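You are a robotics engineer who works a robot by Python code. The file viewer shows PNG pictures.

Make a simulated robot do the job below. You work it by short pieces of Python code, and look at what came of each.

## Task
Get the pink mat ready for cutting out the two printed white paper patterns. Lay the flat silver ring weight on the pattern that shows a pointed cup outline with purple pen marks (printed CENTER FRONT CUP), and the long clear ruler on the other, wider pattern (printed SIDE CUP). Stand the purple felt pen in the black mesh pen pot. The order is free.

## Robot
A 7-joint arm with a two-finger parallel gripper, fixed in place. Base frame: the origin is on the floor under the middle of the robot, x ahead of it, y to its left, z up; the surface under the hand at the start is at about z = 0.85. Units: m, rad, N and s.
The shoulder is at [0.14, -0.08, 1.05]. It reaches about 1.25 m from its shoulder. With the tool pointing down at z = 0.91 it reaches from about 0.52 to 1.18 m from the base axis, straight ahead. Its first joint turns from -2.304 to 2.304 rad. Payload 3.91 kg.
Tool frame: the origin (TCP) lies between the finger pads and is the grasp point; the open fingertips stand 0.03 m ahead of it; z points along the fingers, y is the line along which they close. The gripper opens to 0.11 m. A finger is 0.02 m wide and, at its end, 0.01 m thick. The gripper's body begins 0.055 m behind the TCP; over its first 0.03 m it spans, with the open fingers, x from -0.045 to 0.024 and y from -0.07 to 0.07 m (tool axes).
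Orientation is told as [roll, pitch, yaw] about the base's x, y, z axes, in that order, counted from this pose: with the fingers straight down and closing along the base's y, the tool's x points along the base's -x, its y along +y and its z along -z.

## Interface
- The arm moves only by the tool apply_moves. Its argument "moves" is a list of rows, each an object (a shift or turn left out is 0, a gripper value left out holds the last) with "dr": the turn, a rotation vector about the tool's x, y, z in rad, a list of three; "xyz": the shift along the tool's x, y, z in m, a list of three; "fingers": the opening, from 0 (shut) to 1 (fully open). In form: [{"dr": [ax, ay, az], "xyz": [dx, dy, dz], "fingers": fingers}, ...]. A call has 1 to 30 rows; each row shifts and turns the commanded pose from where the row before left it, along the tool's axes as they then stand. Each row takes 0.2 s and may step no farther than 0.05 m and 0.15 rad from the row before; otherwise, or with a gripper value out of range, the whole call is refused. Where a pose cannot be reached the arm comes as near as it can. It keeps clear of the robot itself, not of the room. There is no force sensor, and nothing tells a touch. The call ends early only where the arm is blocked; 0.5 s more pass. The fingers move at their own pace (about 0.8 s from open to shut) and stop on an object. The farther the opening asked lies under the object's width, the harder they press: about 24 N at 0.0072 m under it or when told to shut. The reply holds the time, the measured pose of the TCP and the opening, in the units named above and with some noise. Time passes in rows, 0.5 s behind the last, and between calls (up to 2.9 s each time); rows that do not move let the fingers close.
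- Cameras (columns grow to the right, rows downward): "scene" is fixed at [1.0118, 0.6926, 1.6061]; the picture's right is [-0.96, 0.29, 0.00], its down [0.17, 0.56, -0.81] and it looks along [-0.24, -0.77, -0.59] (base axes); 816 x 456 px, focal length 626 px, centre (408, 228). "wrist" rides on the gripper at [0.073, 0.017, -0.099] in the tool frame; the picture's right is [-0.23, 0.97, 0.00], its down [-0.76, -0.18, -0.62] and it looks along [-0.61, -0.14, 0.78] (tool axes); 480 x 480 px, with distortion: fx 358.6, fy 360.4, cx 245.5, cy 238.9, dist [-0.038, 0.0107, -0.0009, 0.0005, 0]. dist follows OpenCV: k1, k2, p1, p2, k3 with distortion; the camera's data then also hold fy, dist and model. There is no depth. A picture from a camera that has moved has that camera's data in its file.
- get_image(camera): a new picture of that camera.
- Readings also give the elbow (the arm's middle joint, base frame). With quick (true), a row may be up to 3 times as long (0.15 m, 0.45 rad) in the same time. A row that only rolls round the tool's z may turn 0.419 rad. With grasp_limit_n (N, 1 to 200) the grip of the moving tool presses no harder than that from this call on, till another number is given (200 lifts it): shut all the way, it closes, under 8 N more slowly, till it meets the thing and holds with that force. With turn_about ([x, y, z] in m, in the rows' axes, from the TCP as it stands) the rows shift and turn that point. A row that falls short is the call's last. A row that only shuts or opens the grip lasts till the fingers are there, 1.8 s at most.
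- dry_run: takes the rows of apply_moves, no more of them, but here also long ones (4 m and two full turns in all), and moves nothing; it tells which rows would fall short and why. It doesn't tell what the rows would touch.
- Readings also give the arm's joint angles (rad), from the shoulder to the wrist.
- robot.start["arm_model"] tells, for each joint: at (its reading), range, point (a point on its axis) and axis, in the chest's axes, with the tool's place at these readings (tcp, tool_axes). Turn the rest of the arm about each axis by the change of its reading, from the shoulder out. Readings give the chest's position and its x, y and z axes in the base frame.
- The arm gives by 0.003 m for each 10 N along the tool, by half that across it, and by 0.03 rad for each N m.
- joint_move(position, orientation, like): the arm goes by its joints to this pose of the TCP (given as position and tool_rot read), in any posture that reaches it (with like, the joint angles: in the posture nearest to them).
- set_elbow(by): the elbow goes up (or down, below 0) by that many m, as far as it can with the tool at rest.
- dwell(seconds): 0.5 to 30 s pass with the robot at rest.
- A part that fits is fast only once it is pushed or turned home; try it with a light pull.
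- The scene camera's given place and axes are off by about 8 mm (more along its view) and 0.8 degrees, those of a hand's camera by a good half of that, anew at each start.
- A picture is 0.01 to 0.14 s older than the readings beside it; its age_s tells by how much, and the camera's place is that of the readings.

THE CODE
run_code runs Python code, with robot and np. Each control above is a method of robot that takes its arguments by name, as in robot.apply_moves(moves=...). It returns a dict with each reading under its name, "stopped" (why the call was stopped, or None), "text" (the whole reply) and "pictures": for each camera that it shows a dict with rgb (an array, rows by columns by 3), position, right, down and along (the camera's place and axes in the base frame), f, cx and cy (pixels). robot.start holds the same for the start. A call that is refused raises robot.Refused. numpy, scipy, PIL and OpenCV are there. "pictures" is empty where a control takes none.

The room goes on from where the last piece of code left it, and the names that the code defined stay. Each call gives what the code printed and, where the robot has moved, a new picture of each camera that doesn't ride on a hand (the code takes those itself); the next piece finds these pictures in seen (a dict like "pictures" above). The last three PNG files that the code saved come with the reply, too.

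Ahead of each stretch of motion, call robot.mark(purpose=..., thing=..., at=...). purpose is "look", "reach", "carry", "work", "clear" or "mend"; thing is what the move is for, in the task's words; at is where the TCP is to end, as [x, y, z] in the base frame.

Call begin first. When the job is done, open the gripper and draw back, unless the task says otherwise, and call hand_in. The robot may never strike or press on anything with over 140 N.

Request:
begin()

```text
The code runs in /workdir/runs/start0.
time_s: 0.0
position: [0.5275, -0.235, 1.1658]
tool_rot: [0.0, 0.0, 0.001]
opening: 0.1098
joint angles: [0.326, -0.143, -0.045, 2.257, -0.007, 1.026, -0.368]
elbow: [0.1111, -0.0714, 1.5946]
chest position: [0.1398, -0.0, 1.0493]
chest axes: [[1.0, 0.0, 0.0], [0.0, 1.0, 0.0], [0.0, 0.0, 1.0]]
at 0 s; pictures: scene
```

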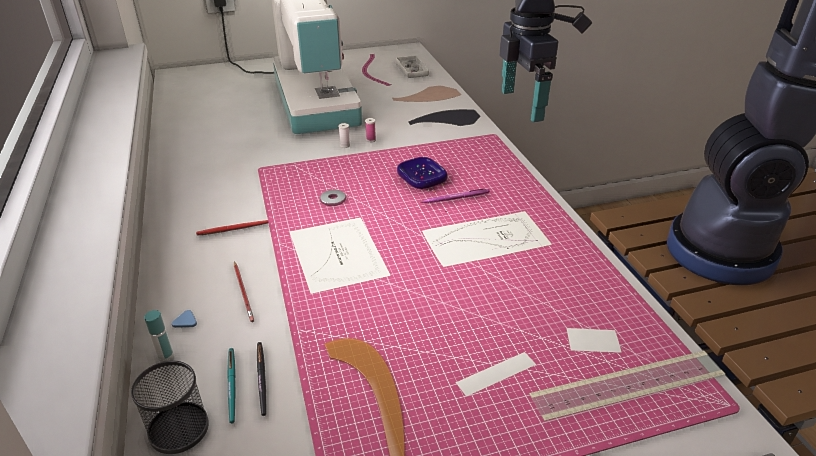

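```python
from PIL import Image
import cv2
print({k:(v if k!='pictures' else None) for k,v in robot.start.items()})
r=robot.get_image(camera='scene'); S=r['pictures']['scene']
print({k:v for k,v in S.items() if k!='rgb'})
r=robot.get_image(camera='wrist'); W=r['pictures']['wrist']
print({k:v for k,v in W.items() if k!='rgb'})
def crop(p,box,s,name):
    im=Image.fromarray(p['rgb']).crop(box); im=im.resize((im.width*s,im.height*s),Image.BICUBIC); im.save(name)
crop(S,(0,0,816,456),2,'s.png')
crop(W,(0,0,480,480),2,'w.png')
crop(S,(270,140,570,310),5,'c.png')
```

```text
{'stopped': None, 'text': 'time_s: 0.0\nposition: [0.5275, -0.235, 1.1658]\ntool_rot: [0.0, 0.0, 0.001]\nopening: 0.1098\njoint angles: [0.326, -0.143, -0.045, 2.257, -0.007, 1.026, -0.368]\nelbow: [0.1111, -0.0714, 1.5946]\nchest position: [0.1398, -0.0, 1.0493]\nchest axes: [[1.0, 0.0, 0.0], [0.0, 1.0, 0.0], [0.0, 0.0, 1.0]]', 'time_s': 0.0, 'position': [0.5275, -0.235, 1.1658], 'tool_rot': [0.0, 0.0, 0.001], 'opening': 0.1098, 'joint angles': [0.326, -0.143, -0.045, 2.257, -0.007, 1.026, -0.368], 'elbow': [0.1111, -0.0714, 1.5946], 'chest position': [0.1398, -0.0, 1.0493], 'chest axes': [[1.0, 0.0, 0.0], [0.0, 1.0, 0.0], [0.0, 0.0, 1.0]], 'pictures': None, 'arm_model': {'at': [0.32725, -0.14224, -0.04608, 2.25741, -0.00768, 1.02625, -0.36879], 'range': [[-2.25147, 2.25147], [-1.46608, 2.05949], [-2.56563, 2.56563], [0.03491, 2.56563], [-2.86234, 2.86234], [-2.00713, 2.00713], [-3.00197, 3.00197]], 'point': [[0.0, -0.08, -0.1698], [0.0, -0.08, 0.0002], [-0.0218, -0.0726, 0.1608], [-0.0316, -0.0714, 0.5418], [0.1172, -0.1293, 0.4972], [0.3881, -0.234, 0.3214], [0.3881, -0.234, 0.2514]], 'axis': [[0.0, 0.0, -1.0], [0.3214, 0.9469, 0.0], [-0.1343, 0.0456, 0.9899], [0.3642, 0.9313, 0.0065], [0.7979, -0.3084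, -0.518], [0.3606, 0.9327, 0.0], [0.0, -0.0001, -1.0]], 'slides': [False, False, False, False, False, False, False], 'tcp': [0.3881, -0.234, 0.1164], 'tool_axes': [[-1.0, 0.0, 0.0], [0.0, 1.0, -0.0001], [0.0, -0.0001, -1.0]]}}
{'position': array([1.0118, 0.6926, 1.6061]), 'right': array([-0.9563,  0.2923,  0.    ]), 'down': array([ 0.1717,  0.5616, -0.8094]), 'along': array([-0.2366, -0.7741, -0.5872]), 'f': 626.4, 'cx': 408.0, 'cy': 228.0, 'age_s': 0.045}
{'position': array([ 0.4535, -0.2167,  1.2647]), 'right': array([ 0.2281,  0.9736, -0.0014]), 'down': array([ 0.7613, -0.1773,  0.6237]), 'along': array([ 0.607 , -0.1433, -0.7817]), 'f': 358.6, 'cx': 245.5, 'cy': 238.9, 'fy': 360.4, 'dist': array([-0.038 ,  0.0107, -0.0009,  0.0005,  0.    ]), 'model': 'radial', 'age_s': 0.042}
at 0 s; pictures: s.png, w.png, c.png
```

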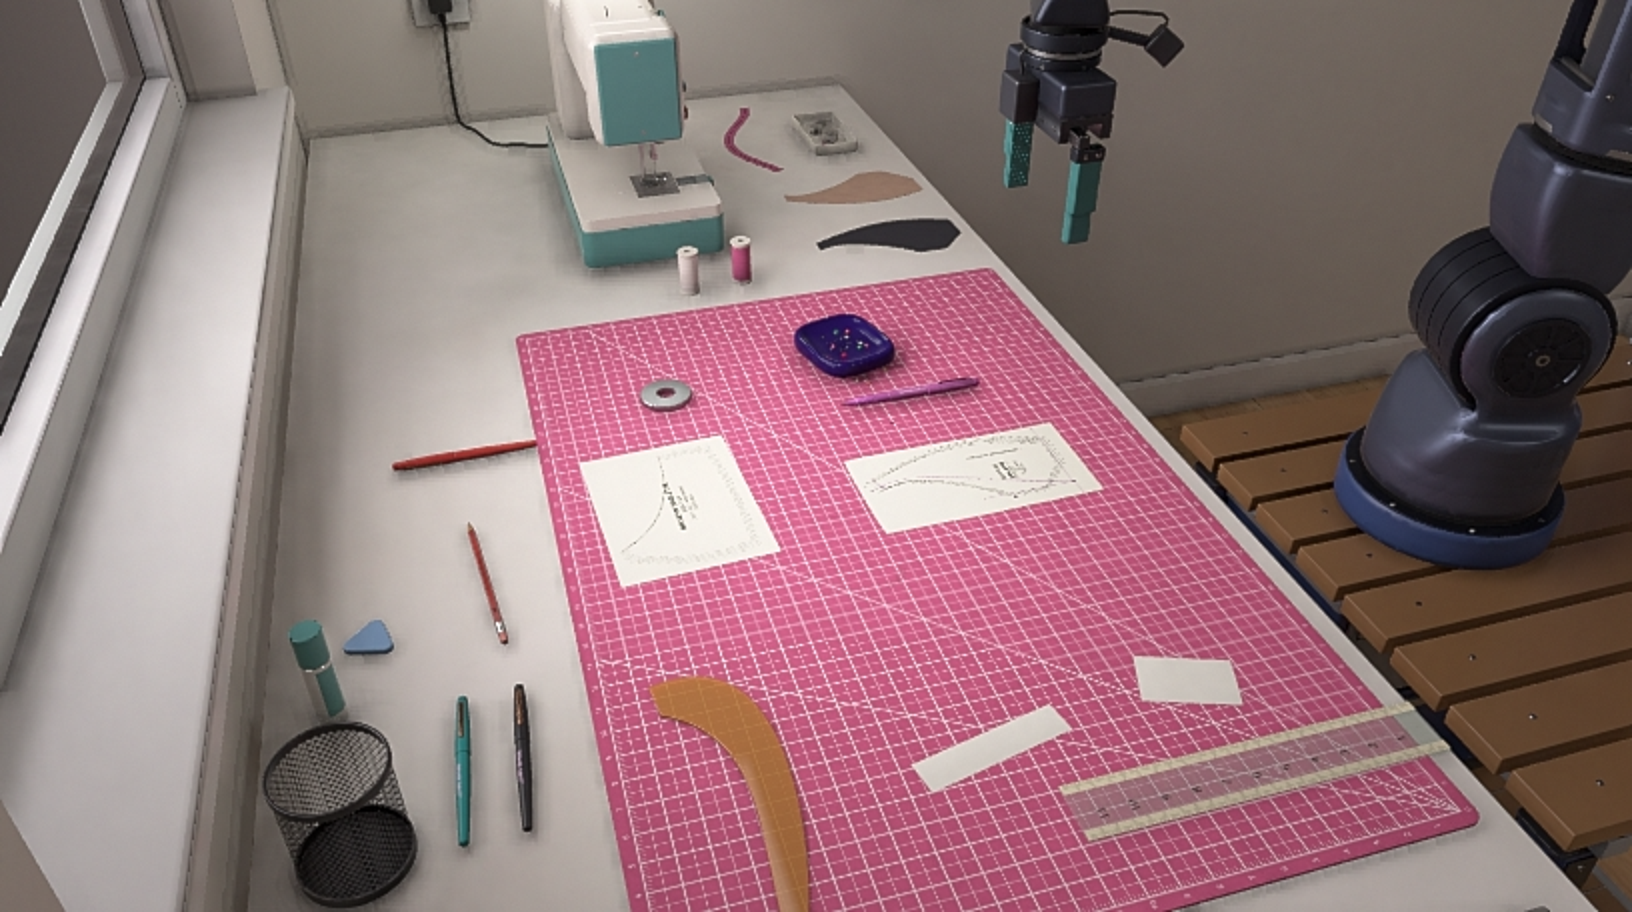

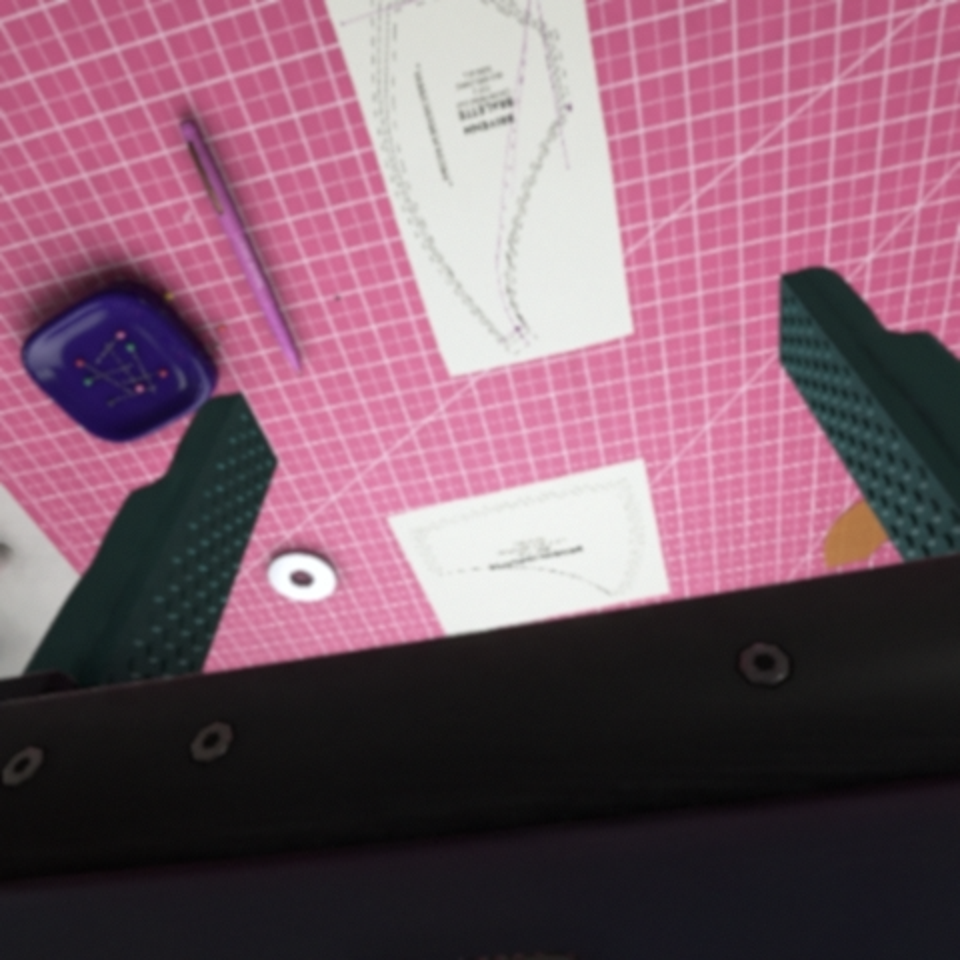

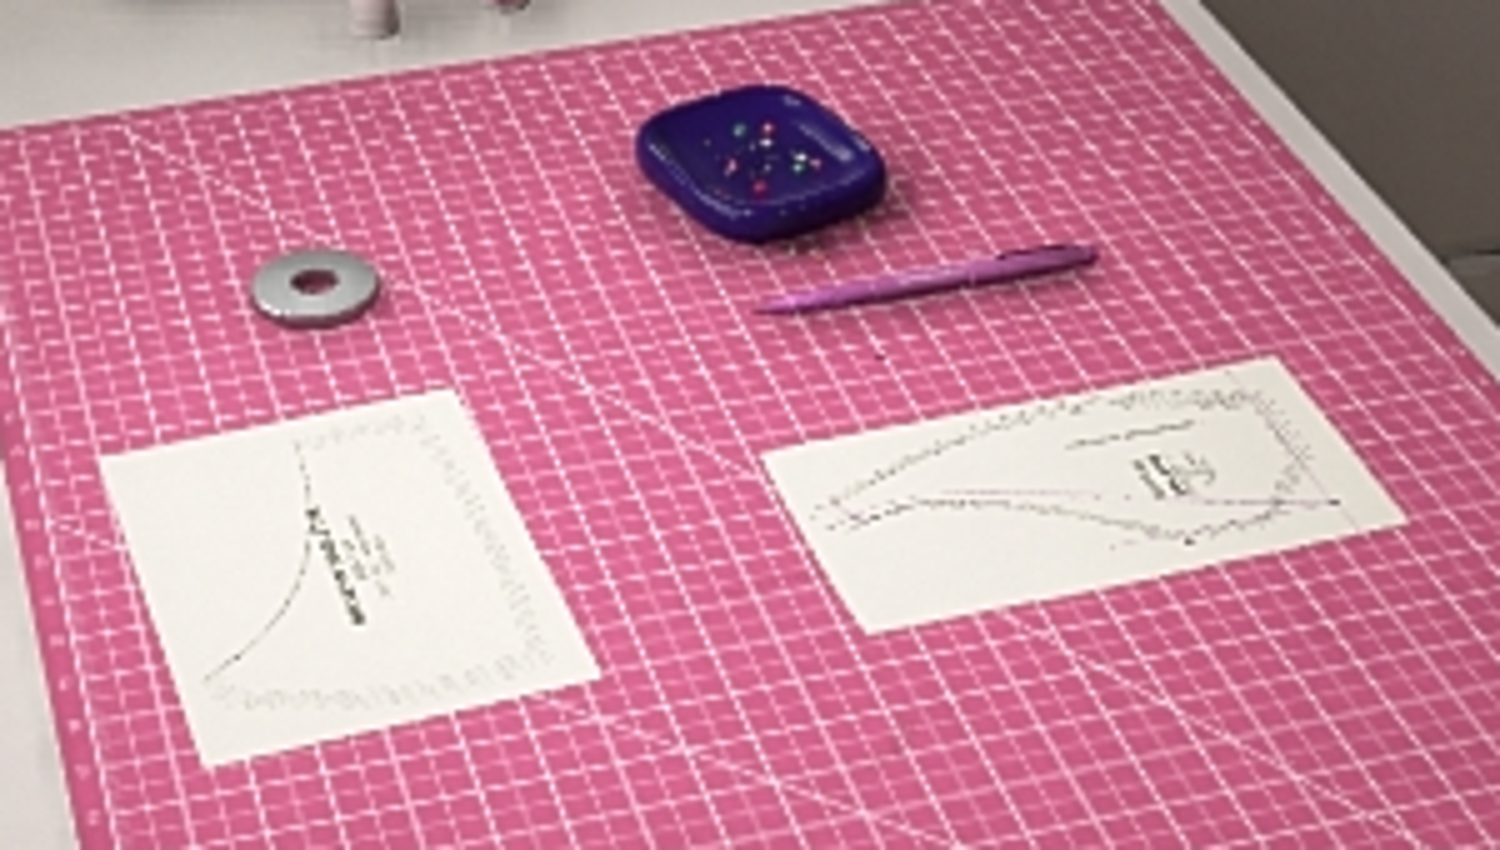

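```python
def ray(p,u,v):
    if 'dist' in p:
        K=np.array([[p['f'],0,p['cx']],[0,p['fy'],p['cy']],[0,0,1]])
        x,y=cv2.undistortPoints(np.array([[[u,v]]],float),K,np.array(p['dist']))[0,0]
    else:
        x,y=(u-p['cx'])/p['f'],(v-p['cy'])/p['f']
    d=p['along']+x*p['right']+y*p['down']; return np.array(p['position']),d/np.linalg.norm(d)
def onz(p,u,v,z=0.85):
    o,d=ray(p,u,v); return o+d*(z-o[2])/d[2]
def proj(p,P):
    q=np.array(P,float)-p['position']; x,y,z=q@p['right'],q@p['down'],q@p['along']
    x/=z;y/=z
    if 'dist' in p:
        k1,k2,p1,p2,k3=p['dist']; r2=x*x+y*y; g=1+k1*r2+k2*r2*r2
        x,y=x*g+2*p1*x*y+p2*(r2+2*x*x),y*g+p1*(r2+2*y*y)+2*p2*x*y
    return np.array([p['cx']+p['f']*x,p['cy']+p.get('fy',p['f'])*y])
def tri(obs):
    A=np.zeros((3,3));b=np.zeros(3)
    for p,u,v in obs:
        o,d=ray(p,u,v); M=np.eye(3)-np.outer(d,d);A+=M;b+=M@o
    P=np.linalg.solve(A,b)
    return P,[np.linalg.norm(np.cross(P-ray(p,u,v)[0],ray(p,u,v)[1])) for p,u,v in obs]
np.set_printoptions(precision=4,suppress=True)
cs=lambda x,y:(270+x/5-0.5,140+y/5-0.5)
cw=lambda x,y:(x/2-0.5,y/2-0.5)
pairs={'ring':(cs(315,283),cw(302,577)),'pentip':(cs(755,312),cw(299,370)),'penend':(cs(1097,255),cw(187,120)),
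'cf1':(cs(762,453),cw(451,376)),'cf2':(cs(868,634),cw(633,332)),'sc1':(cs(455,389),cw(388,518)),'sc2':(cs(601,677),cw(643,459)),'sc3':(cs(206,768),cw(669,592))}
for k,(a,b) in pairs.items():
    print(k,onz(S,*a),onz(W,*b),tri([(S,*a),(W,*b)]))
for k,a in {'cf3':cs(1409,520),'cf4':cs(1275,356),'sc4':cs(99,458),'r1':cw(1059,788),'r2':cw(1088,842),'r3':cw(1449,748),'r4':cw(1413,701),'potbase':cw(357,855),'m1':cw(517,336),'m2':cw(993,267),'m3':cw(1481,820)}.items():
    print(k,onz(S,*a))
crop(S,(510,325,760,450),6,'c.png')
crop(S,(110,290,290,456),6,'d.png')
```

```text
ring [ 0.8317 -0.4678  0.85  ] [ 0.8411 -0.4708  0.85  ] (array([ 0.8335, -0.4651,  0.8548]), [np.float64(0.002823165475463841), np.float64(0.002823165475463858)])
pentip [ 0.6527 -0.3889  0.85  ] [ 0.6572 -0.3964  0.85  ] (array([ 0.654 , -0.3934,  0.8502]), [np.float64(0.003514820754424298), np.float64(0.003514820754424397)])
penend [ 0.492 -0.388  0.85 ] [ 0.5006 -0.3961  0.85  ] (array([ 0.4961, -0.3912,  0.8519]), [np.float64(0.005544575415134981), np.float64(0.005544575415134853)])
cf1 [ 0.6821 -0.2888  0.85  ] [ 0.6847 -0.2994  0.85  ] (array([ 0.6826, -0.2973,  0.8472]), [np.float64(0.003956863479582482), np.float64(0.003956863479582525)])
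cf2 [ 0.6797 -0.1665  0.85  ] [ 0.68   -0.1781  0.85  ] (array([ 0.6795, -0.1756,  0.845 ]), [np.float64(0.003524808499328897), np.float64(0.0035248084993289098)])
sc1 [ 0.7916 -0.3701  0.85  ] [ 0.7949 -0.38    0.85  ] (array([ 0.7923, -0.3776,  0.8485]), [np.float64(0.0036510269413118092), np.float64(0.0036510269413116032)])
sc2 [ 0.7833 -0.1718  0.85  ] [ 0.7826 -0.182   0.85  ] (array([ 0.7833, -0.1801,  0.8455]), [np.float64(0.0027835991957024142), np.float64(0.002783599195702618)])
sc3 [ 0.9327 -0.1647  0.85  ] [ 0.9287 -0.1744  0.85  ] (array([ 0.933 , -0.173 ,  0.8445]), [np.float64(0.0016479502483849663), np.float64(0.0016479502483849923)])
cf3 [ 0.4501 -0.1707  0.85  ]
cf4 [ 0.4507 -0.2916  0.85  ]
sc4 [ 0.9421 -0.3647  0.85  ]
r1 [0.6569 0.1553 0.85  ]
r2 [0.6584 0.2057 0.85  ]
r3 [0.3494 0.2086 0.85  ]
r4 [0.3437 0.159  0.85  ]
potbase [1.1632 0.0631 0.85  ]
m1 [ 0.9759 -0.6418  0.85  ]
m2 [ 0.3655 -0.6394  0.85  ]
m3 [0.3735 0.2726 0.85  ]
at 0 s; pictures: c.png, d.png
```

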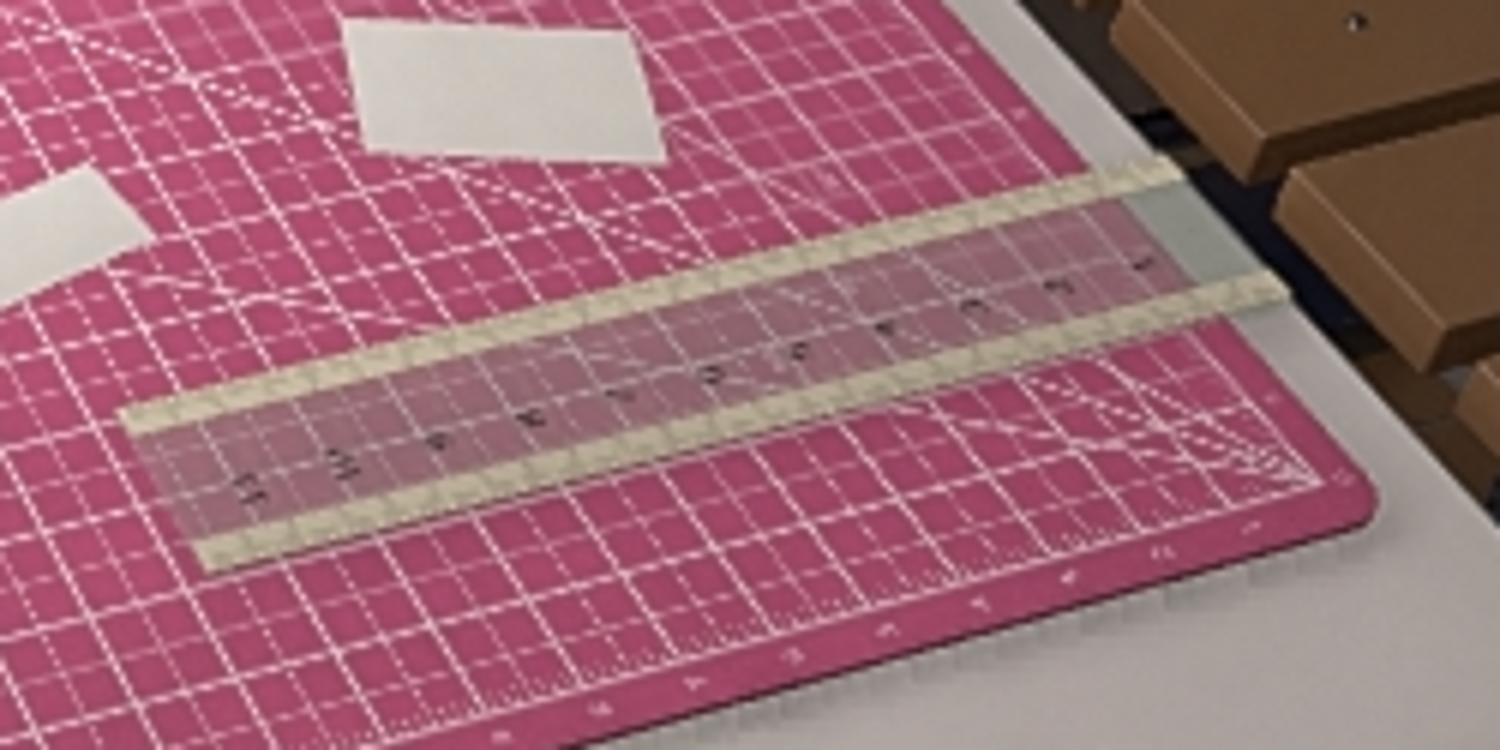

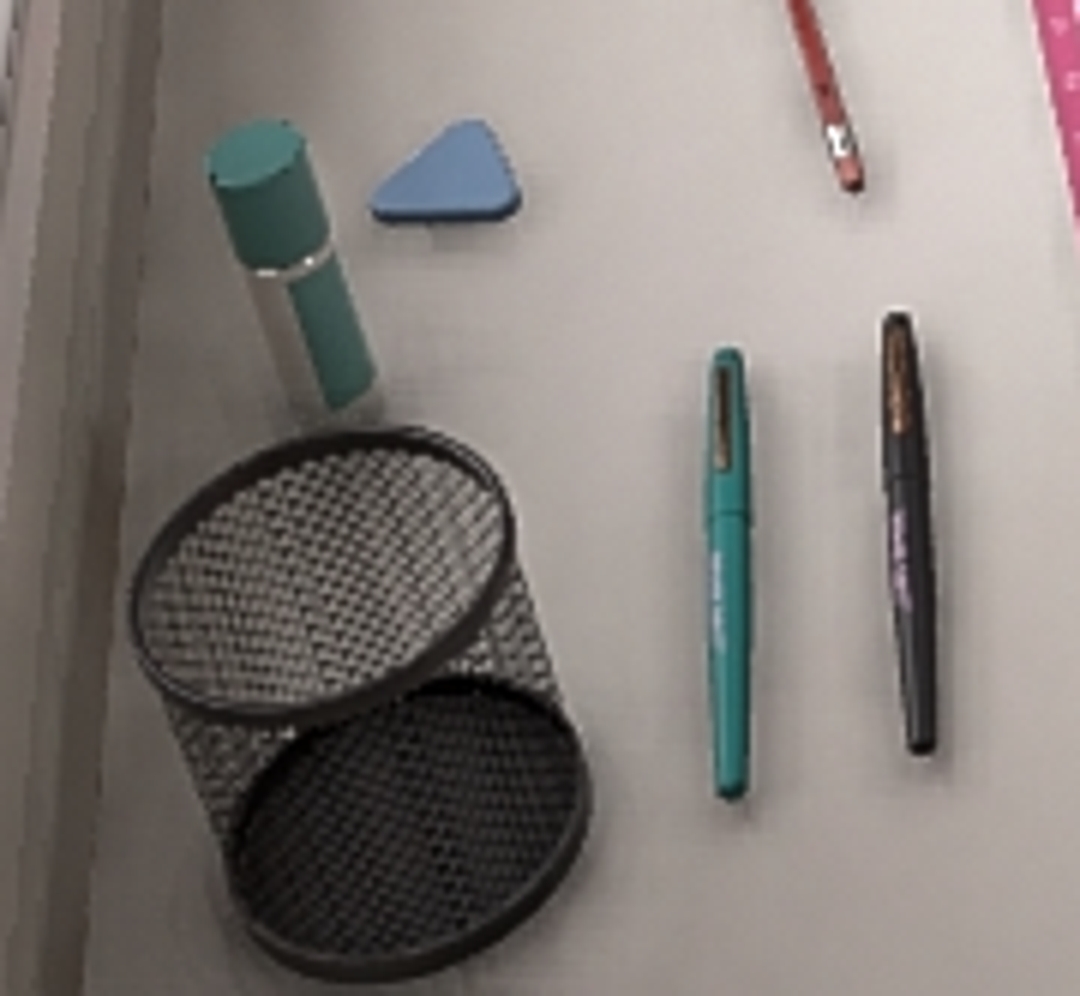

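```python
def projN(p,P):
    q=np.asarray(P,float)-p['position']; z=q@p['along']; x=q@p['right']/z; y=q@p['down']/z
    if 'dist' in p:
        k1,k2,p1,p2,k3=p['dist']; r2=x*x+y*y; g=1+k1*r2+k2*r2*r2
        x,y=x*g+2*p1*x*y+p2*(r2+2*x*x),y*g+p1*(r2+2*y*y)+2*p2*x*y
    u=p['cx']+p['f']*x; v=p['cy']+p.get('fy',p['f'])*y
    return np.stack([np.where(z>0,u,-99),np.where(z>0,v,-99)],-1)
def rect(p,x0,x1,y0,y1,z=0.85,res=0.001,img=None):
    # picture: columns = +x, rows = -y (seen from above)
    xs=np.arange(x0,x1,res); ys=np.arange(y1,y0,-res)
    X,Y=np.meshgrid(xs,ys); uv=projN(p,np.stack([X,Y,np.full_like(X,z)],-1)).astype(np.float32)
    return cv2.remap(p['rgb'] if img is None else img,uv[...,0],uv[...,1],cv2.INTER_CUBIC)
def avg(cam,n=6):
    ps=[robot.get_image(camera=cam)['pictures'][cam] for i in range(n)]
    p=dict(ps[0]); p['rgb']=np.mean([q['rgb'] for q in ps],0).round().astype(np.uint8)
    for k in ['position','right','down','along']: p[k]=np.mean([q[k] for q in ps],0)
    return p
S0=avg('scene'); W0=avg('wrist')
Image.fromarray(rect(S0,0.3,1.3,-0.7,0.35,res=0.0008)).save('s.png')
Image.fromarray(rect(W0,0.4,1.0,-0.6,0.05,res=0.0006)).save('w.png')
```

```text
at 0 s; pictures: s.png, w.png
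```

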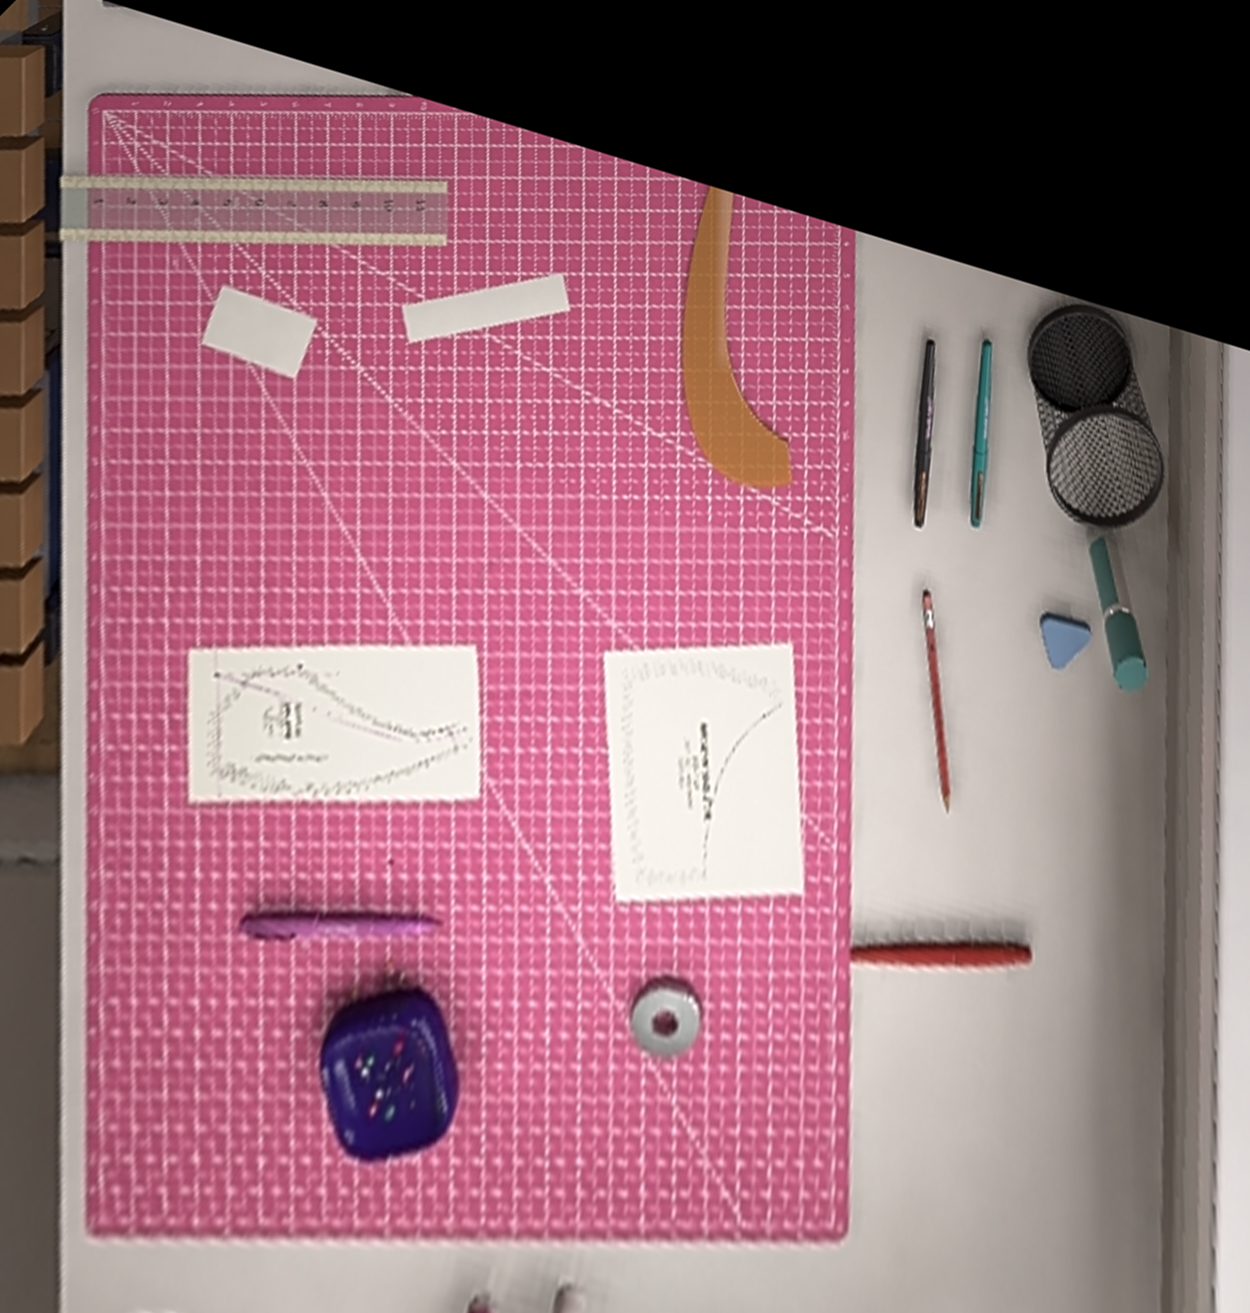

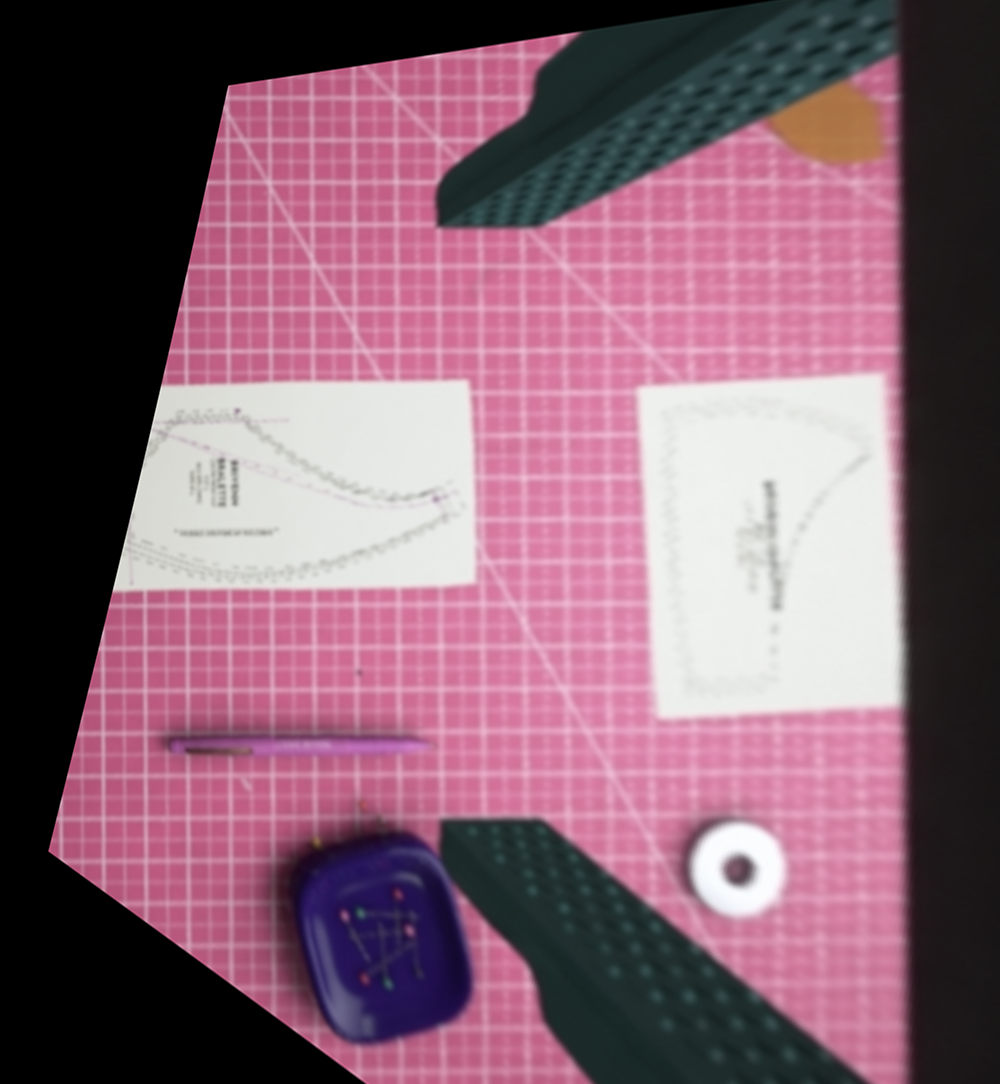

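```python
from scipy.spatial.transform import Rotation as Rot
from scipy.optimize import least_squares, minimize
from scipy import ndimage as ndi
IN=0.0254
def camR(p): 
    M=np.stack([p['right'],p['down'],p['along']],1); u,s,vt=np.linalg.svd(M); return u@vt
def mkcam(p,R,t):
    q=dict(p); q['right'],q['down'],q['along']=R[:,0],R[:,1],R[:,2]; q['position']=np.array(t); return q
def pinkmask(p,er=3):
    a=ndi.gaussian_filter(p['rgb'].astype(float),(2,2,0))
    m=(a[...,0]>130)&(a[...,0]-a[...,1]>35)&(a[...,2]-a[...,1]>12)&(a[...,0]-a[...,2]>15)&(a[...,1]>60)
    return ndi.binary_erosion(m,iterations=er)
def gridpts():
    P=[];N=[]
    for i in range(0,24):
        for j in np.arange(0.25,35,0.5): P.append([i*IN,-j*IN,0]);N.append([1,0,0])
    for j in range(0,36):
        for i in np.arange(0.25,23,0.5): P.append([i*IN,-j*IN,0]);N.append([0,1,0])
    return np.array(P),np.array(N,float)
GP,GN=gridpts()
def fitgrid(q,wins=(0.005,0.004,0.003,0.003,0.002),verbose=True):
    # q: camera in the mat frame (first guess)
    g=ndi.gaussian_filter(q['rgb'][...,1].astype(float),0.6); m=pinkmask(q); H,Wd=g.shape
    for w in wins:
        uv=projN(q,GP); ok=(uv[:,0]>4)&(uv[:,0]<Wd-5)&(uv[:,1]>4)&(uv[:,1]<H-5)
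        ok[ok]=m[uv[ok,1].round().astype(int),uv[ok,0].round().astype(int)]
        P,N=GP[ok],GN[ok]; T=np.cross([0,0,1.],N); s=np.linspace(-w,w,41)
        prof=0
        for a in (-0.002,0,0.002):
            u=projN(q,P[:,None]+N[:,None]*s[None,:,None]+T[:,None]*a)
            prof=prof+ndi.map_coordinates(g,[u[...,1],u[...,0]],order=3,mode='nearest')/3
        k=prof.argmax(1); good=(k>1)&(k<39)&(prof.max(1)-prof.min(1)>4)
        P,N,T,k=P[good],N[good],T[good],k[good]
        U=projN(q,P+N*s[k][:,None]); tt=projN(q,P+T*0.001)-projN(q,P); nn=np.stack([-tt[:,1],tt[:,0]],1); nn/=np.linalg.norm(nn,axis=1)[:,None]
        R0,t0=camR(q),q['position']
        f=lambda x:((projN(mkcam(q,Rot.from_rotvec(x[:3]).as_matrix()@R0,t0+x[3:]),P)-U)*nn).sum(1)
        r=least_squares(f,np.zeros(6),loss='cauchy',f_scale=0.4,x_scale=0.01)
        q=mkcam(q,Rot.from_rotvec(r.x[:3]).as_matrix()@R0,t0+r.x[3:])
    if verbose: print('n',len(P),'med res px',np.median(abs(r.fun)))
    return q
def tomat(p,O,yaw=0):
    Rz=Rot.from_euler('z',-yaw).as_matrix(); return mkcam(p,Rz@camR(p),Rz@(p['position']-np.array(O)))
def matpose(p,q):
    R=camR(p)@camR(q).T; return Rot.from_matrix(R).as_rotvec(), p['position']-R@q['position']
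Wm=fitgrid(tomat(W0,[0.385,0.245,0.85])); print(Wm['position'],matpose(W0,Wm))
Sm=fitgrid(tomat(S0,[0.383,0.259,0.85],-0.003),wins=(0.006,0.006,0.005,0.004,0.003,0.003,0.002)); print(Sm['position'],matpose(S0,Sm))
def over(q,box,res,name,z=0):
    im=rect(q,*box,z=z,res=res).copy()
    for i in range(24):
        for j in range(36):
            cv2.circle(im,(int(round((i*IN-box[0])/res)),int(round((box[3]+j*IN)/res))),1,(0,255,0),-1)
    Image.fromarray(im).save(name)
over(Sm,(-0.06,0.9,-0.92,0.04),0.0008,'s.png'); over(Wm,(0,0.6,-0.85,-0.2),0.0006,'w.png')
```

```text
n 910 med res px 0.06970170845879801
[ 0.0657 -0.4641  0.4141] (array([-0.0044,  0.0074,  0.0034]), array([0.3832, 0.2453, 0.849 ]))
n 2226 med res px 0.048398933051831655
[0.6211 0.4357 0.7476] (array([ 0.005 , -0.0002, -0.0068]), array([0.3879, 0.2649, 0.8562]))
at 0 s; pictures: s.png, w.png
```

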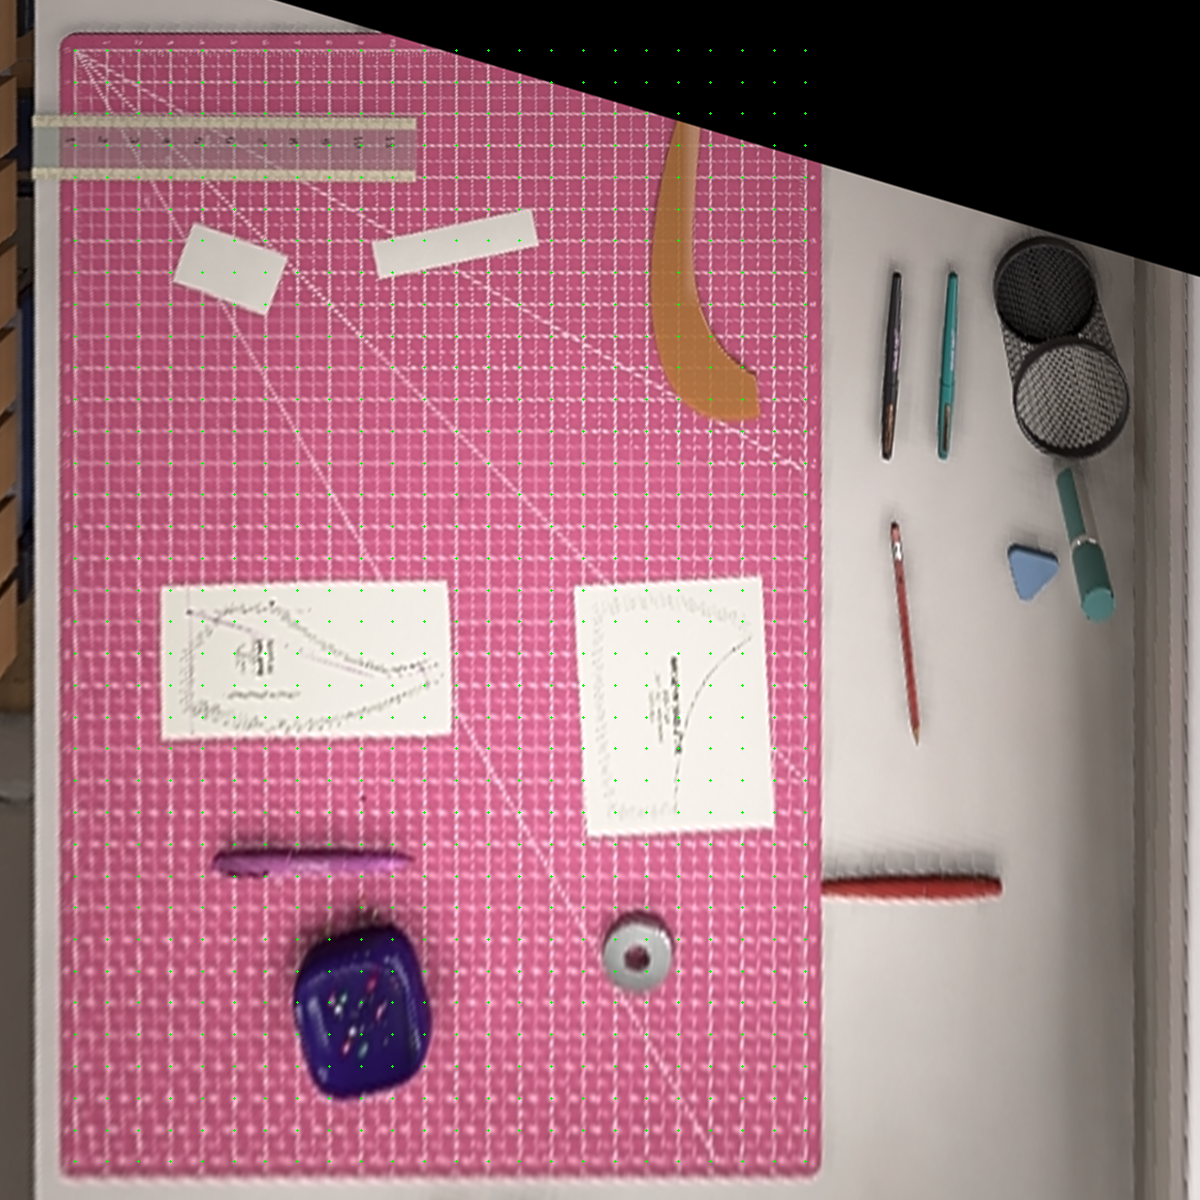

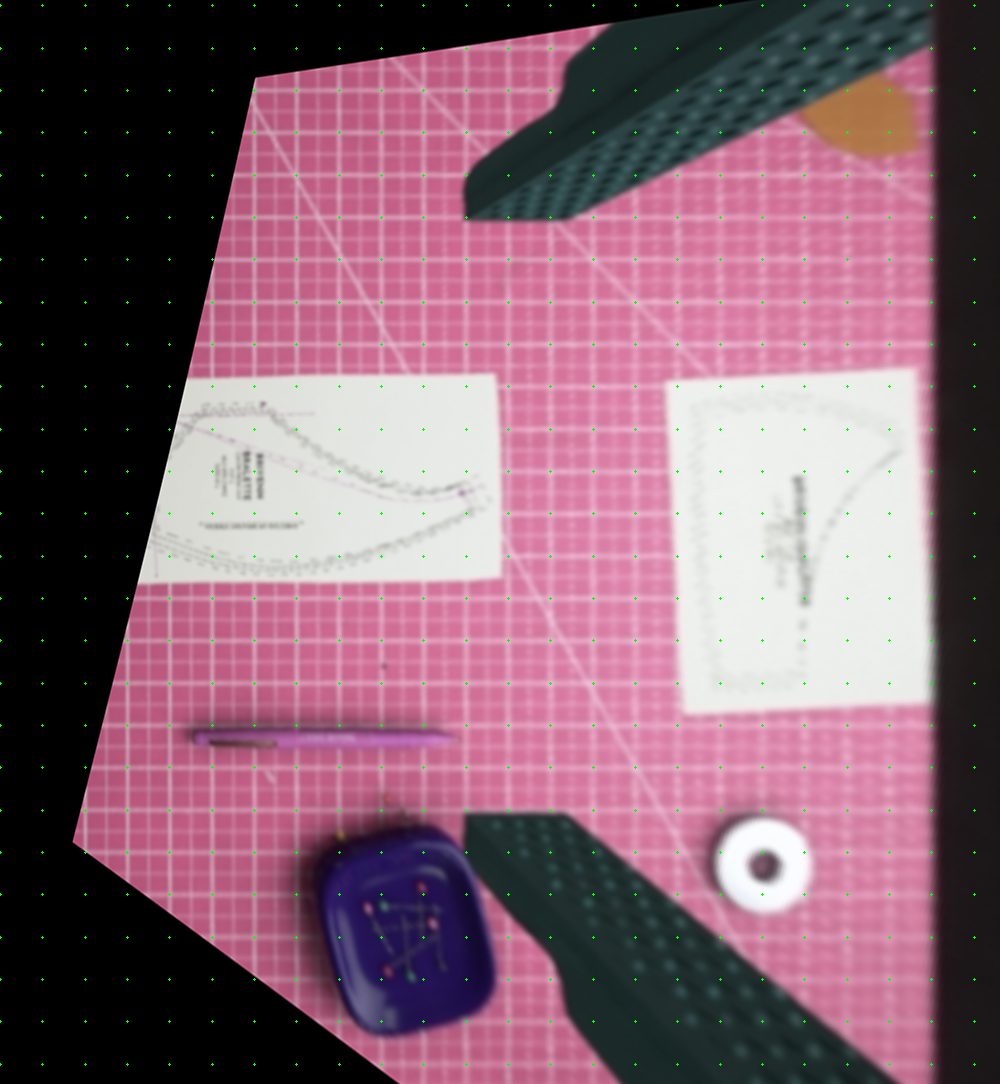

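```python
def crop2(p,box,s,gain=1.0,gam=1.0):
    a=(255*np.clip(gain*(p['rgb']/255.)**gam,0,1)).astype(np.uint8)
    im=Image.fromarray(a).crop(box); return im.resize((im.width*s,im.height*s),Image.BICUBIC)
def side(ims,name):
    o=Image.new('RGB',(sum(i.width for i in ims),max(i.height for i in ims))); x=0
    for i in ims: o.paste(i,(x,0)); x+=i.width
    o.save(name)
side([crop2(W0,(90,180,160,250),10,gam=0.6),crop2(W0,(370,120,440,190),10,gam=0.6)],'w.png')
side([crop2(S0,(490,60,560,130),10,gam=0.7),crop2(S0,(310,175,356,221),15)],'s.png')
side([crop2(W0,(125,265,177,313),14),Image.fromarray(rect(Sm,0.72,0.86,-0.34,-0.13,z=0,res=0.0002))],'c.png')
tcp0=np.array([0.5275,-0.235,1.1658]);Rt0=np.diag([-1.,1,-1])
for sx in(-1,1):
  for sy in(-1,1):
    P=tcp0+Rt0@np.array([0.01*sx,0.055*sy,0.03]); print(sx,sy,proj(W0,P),proj(S0,P))
```

```text
-1 -1 [131.0093 231.2354] [498.6931  90.2888]
-1 1 [379.6217 182.6795] [524.8839 115.6401]
1 -1 [111.146  194.2748] [508.7052  88.9892]
1 1 [379.4114 137.1315] [535.5778 114.1247]
at 0 s; pictures: w.png, s.png, c.png
```

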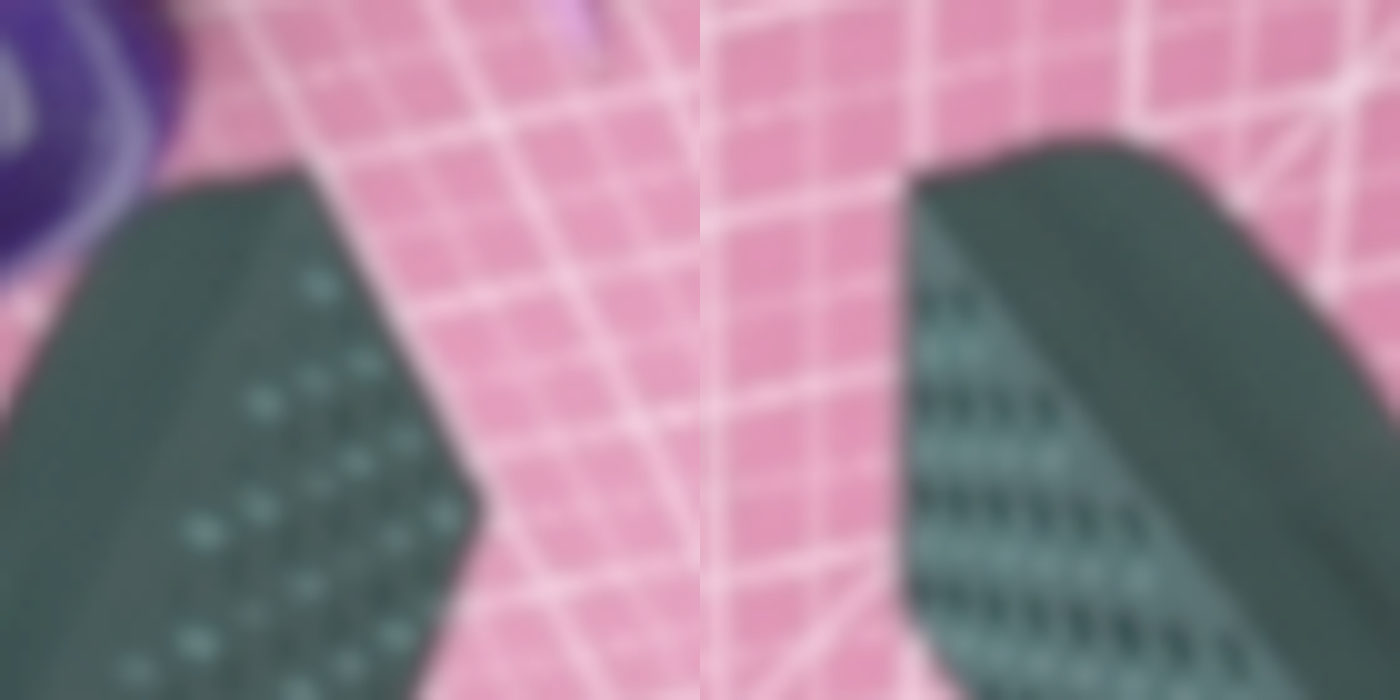

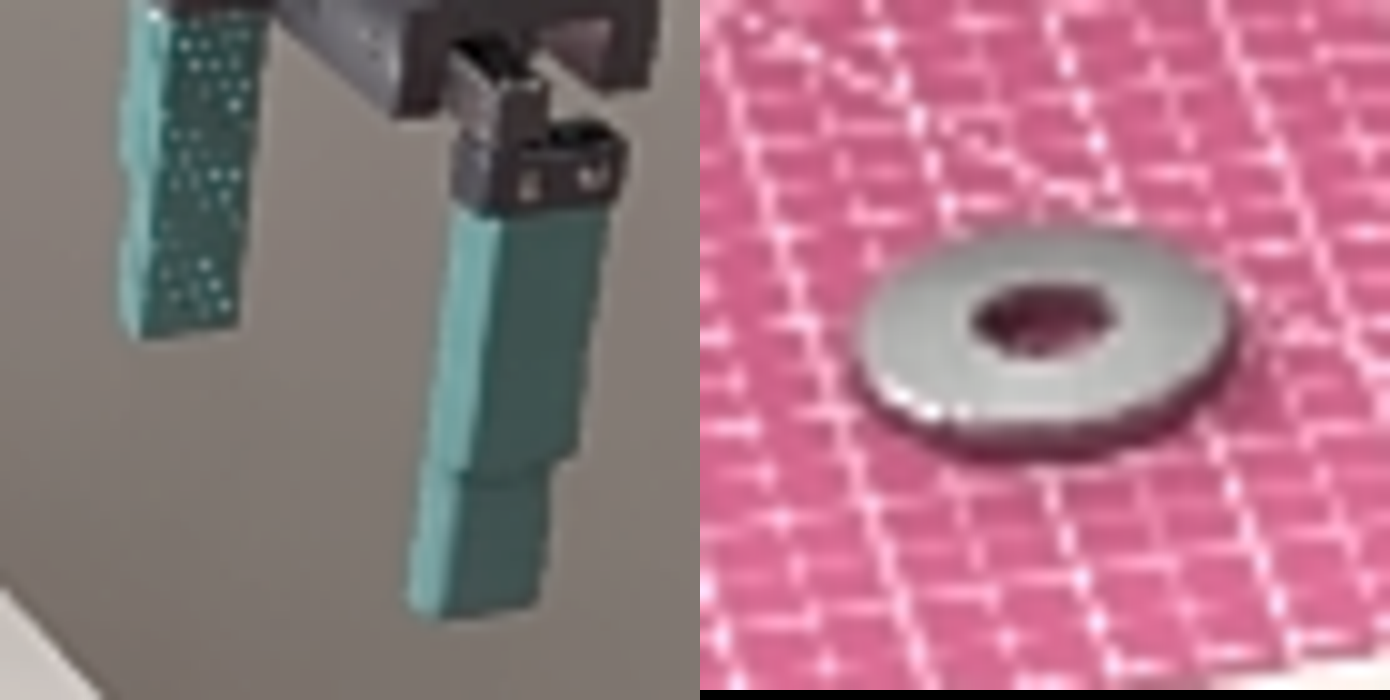

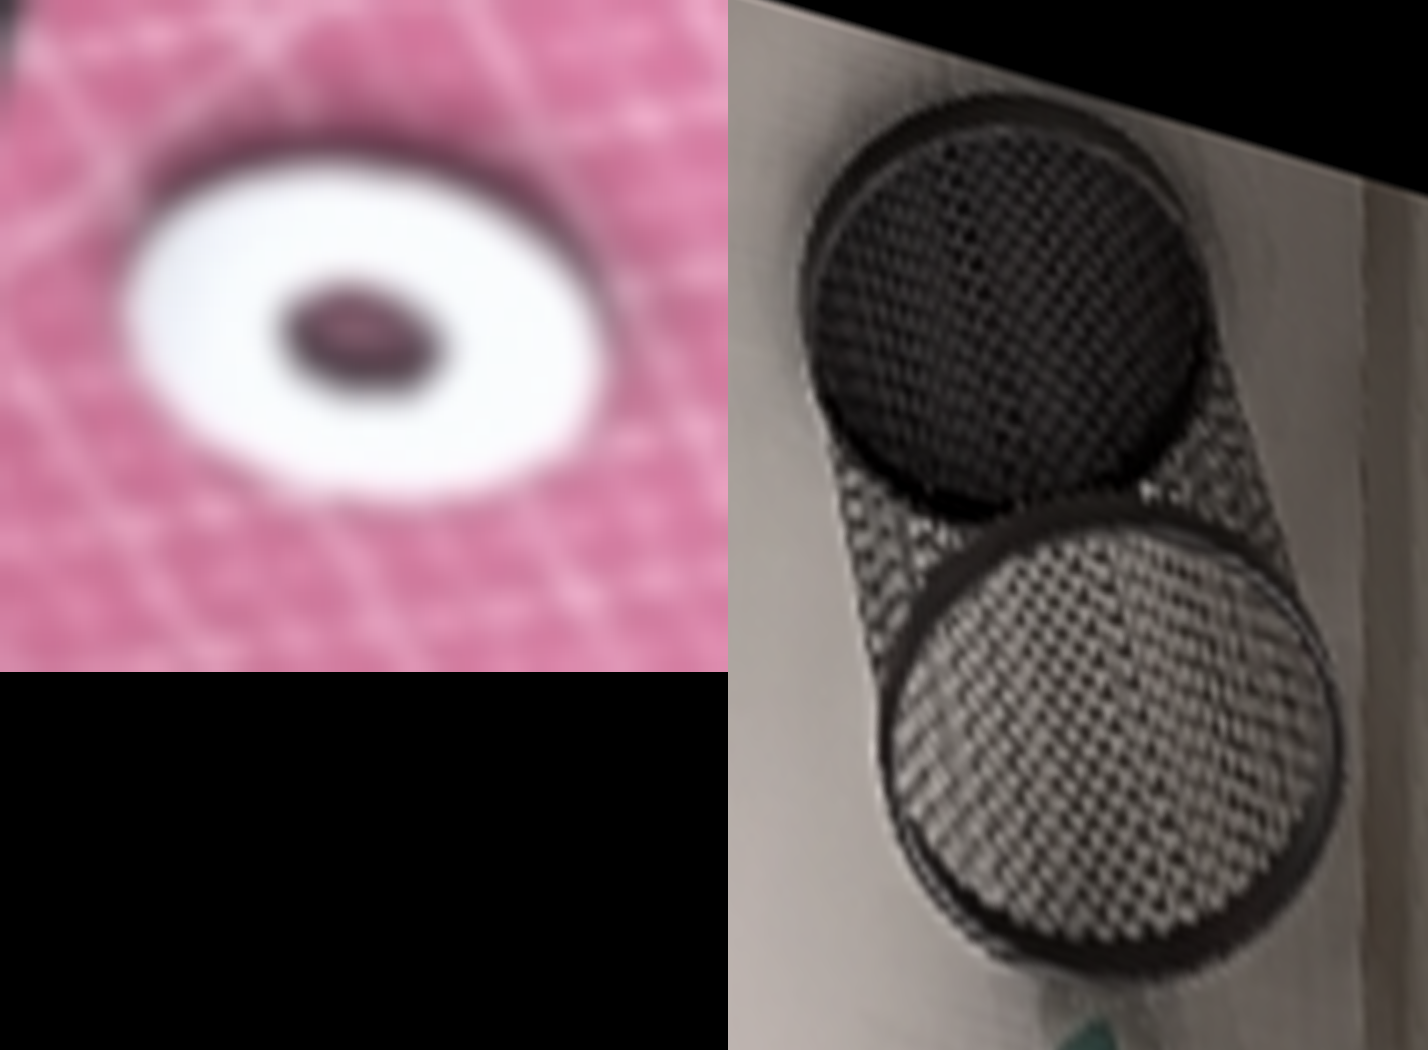

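```python
wo={(1,-1):(120.5,196.0),(-1,-1):(138.2,230.0),(1,1):(390.0,137.5),(-1,1):(389.5,179.5)}
so={(-1,-1,0):(503.5,93.6),(1,-1,0):(513.3,92.3),(-1,1,0):(530.5,119.5),(-1,1,1):(533.5,121.5),(1,1,1):(543.1,120.0)}
def f(x,ws=1,ss=1):
    O=x[:3];hw=x[3];Rz=Rot.from_euler('z',-x[4]).as_matrix();r=[]
    for (sx,sy),u in wo.items(): r+=list(ws*(proj(Wm,Rz@(tcp0+Rt0@[hw*sx,0.0549*sy,0.03]-O))-u))
    for (sx,sy,o),u in so.items(): r+=list(ss*(proj(Sm,Rz@(tcp0+Rt0@[hw*sx,(0.0549+0.01*o)*sy,0.03]-O))-u))
    return np.array(r+[x[4]*100])
for ws,ss in((1,0),(1,1),(1,3)):
    r=least_squares(f,[0.387,0.247,0.85,0.01,0],args=(ws,ss)); print(r.x,r.fun.round(1))
ringP=tri([(Sm,310+(1043-700)/15-.5,175+320/15-.5),(Wm,125+362/14-.5,265+340/14-.5)]); print('ring top',ringP)
print(onz(Sm,310+(858-700)/15-.5,175+350/15-.5,ringP[0][2]),onz(Sm,310+(1240-700)/15-.5,175+310/15-.5,ringP[0][2]))
for k,(a,b) in pairs.items():
    print(k,onz(Sm,*a,0),onz(Wm,*b,0),tri([(Sm,*a),(Wm,*b)]))
# pot: circles in the z=0 rectification
def px(c,r): return np.array([0.72+(c-728)*0.0002,-0.13-r*0.0002,0])
b=px(1004,292); t=px(1112,750); C=Sm['position']
print('base c',b,'D',(1208-800)*0.0002,'top',t,'D',(1344-879)*0.0002)
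bb=C+(b-C)*((C[2]+0.003)/C[2]); s=np.linalg.norm((bb-C)[:2])/np.linalg.norm((t-C)[:2]); print(bb,C+(t-C)*s,s*(1344-879)*0.0002)
```

```text
[ 0.3868  0.2432  0.8494  0.0092 -0.    ] [-0.1  0.   0.1 -0.   0.   0.  -0.  -0.   0.  -0.   0.  -0.   0.  -0.
  0.  -0.   0.  -0.  -0. ]
[0.386  0.2431 0.8503 0.0093 0.0005] [ 0.9 -0.3  1.1 -0.2 -0.8  0.2 -0.8  0.3  1.1 -0.9  0.7 -0.8  0.7 -1.2
  0.3 -0.6  0.9 -0.6  0.1]
[ 0.3859  0.2434  0.8515  0.0093 -0.0008] [ 2.2 -0.2  2.4 -0.2 -2.   0.5 -1.8  0.5  1.6 -0.9  0.6 -0.6  0.5 -1.6
 -0.6  0.1  1.3  0.3 -0.1]
ring top (array([ 0.4511, -0.7148,  0.0076]), [np.float64(2.0635934796216598e-05), np.float64(2.0635934796347752e-05)])
[ 0.4783 -0.7146  0.0076] [ 0.4231 -0.7092  0.0076]
ring [ 0.4493 -0.7256  0.    ] [ 0.4566 -0.7185  0.    ] (array([ 0.4507, -0.7148,  0.0066]), [np.float64(0.00031734109894729644), np.float64(0.00031734109894741364)])
pentip [ 0.2706 -0.6476  0.    ] [ 0.2719 -0.6427  0.    ] (array([ 0.2715, -0.6424,  0.0026]), [np.float64(0.001018112739382546), np.float64(0.0010181127393827044)])
penend [ 0.1105 -0.6479  0.    ] [ 0.1151 -0.6414  0.    ] (array([ 0.1145, -0.639 ,  0.006 ]), [np.float64(0.0001561898899038727), np.float64(0.0001561898899038718)])
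cf1 [ 0.2994 -0.5471  0.    ] [ 0.3001 -0.546   0.    ] (array([ 0.2997, -0.5459,  0.0008]), [np.float64(0.00010921017665859881), np.float64(0.00010921017665842777)])
cf2 [ 0.2964 -0.4246  0.    ] [ 0.2961 -0.4243  0.    ] (array([ 0.2963, -0.4244, -0.    ]), [np.float64(0.00022170049023295942), np.float64(0.0002217004902331222)])
sc1 [ 0.4088 -0.6278  0.    ] [ 0.4106 -0.6272  0.    ] (array([ 0.4093, -0.6265,  0.0012]), [np.float64(0.000315988277468723), np.float64(0.0003159882774685789)])
sc2 [ 0.3995 -0.4292  0.    ] [ 0.3996 -0.4286  0.    ] (array([ 0.3995, -0.4287,  0.0003]), [np.float64(0.00016447562393469633), np.float64(0.00016447562393466866)])
sc3 [ 0.5481 -0.4211  0.    ] [ 0.5478 -0.4213  0.    ] (array([ 0.5481, -0.4213, -0.0002]), [np.float64(3.890013795280394e-05), np.float64(3.890013795285448e-05)])
base c [ 0.7752 -0.1884  0.    ] D 0.0816 top [ 0.7968 -0.28    0.    ] D 0.093
[ 0.7758 -0.1909 -0.003 ] [ 0.775  -0.1911  0.0929] 0.08145017376390502
at 0 s; pictures: none, as the robot has not moved
```

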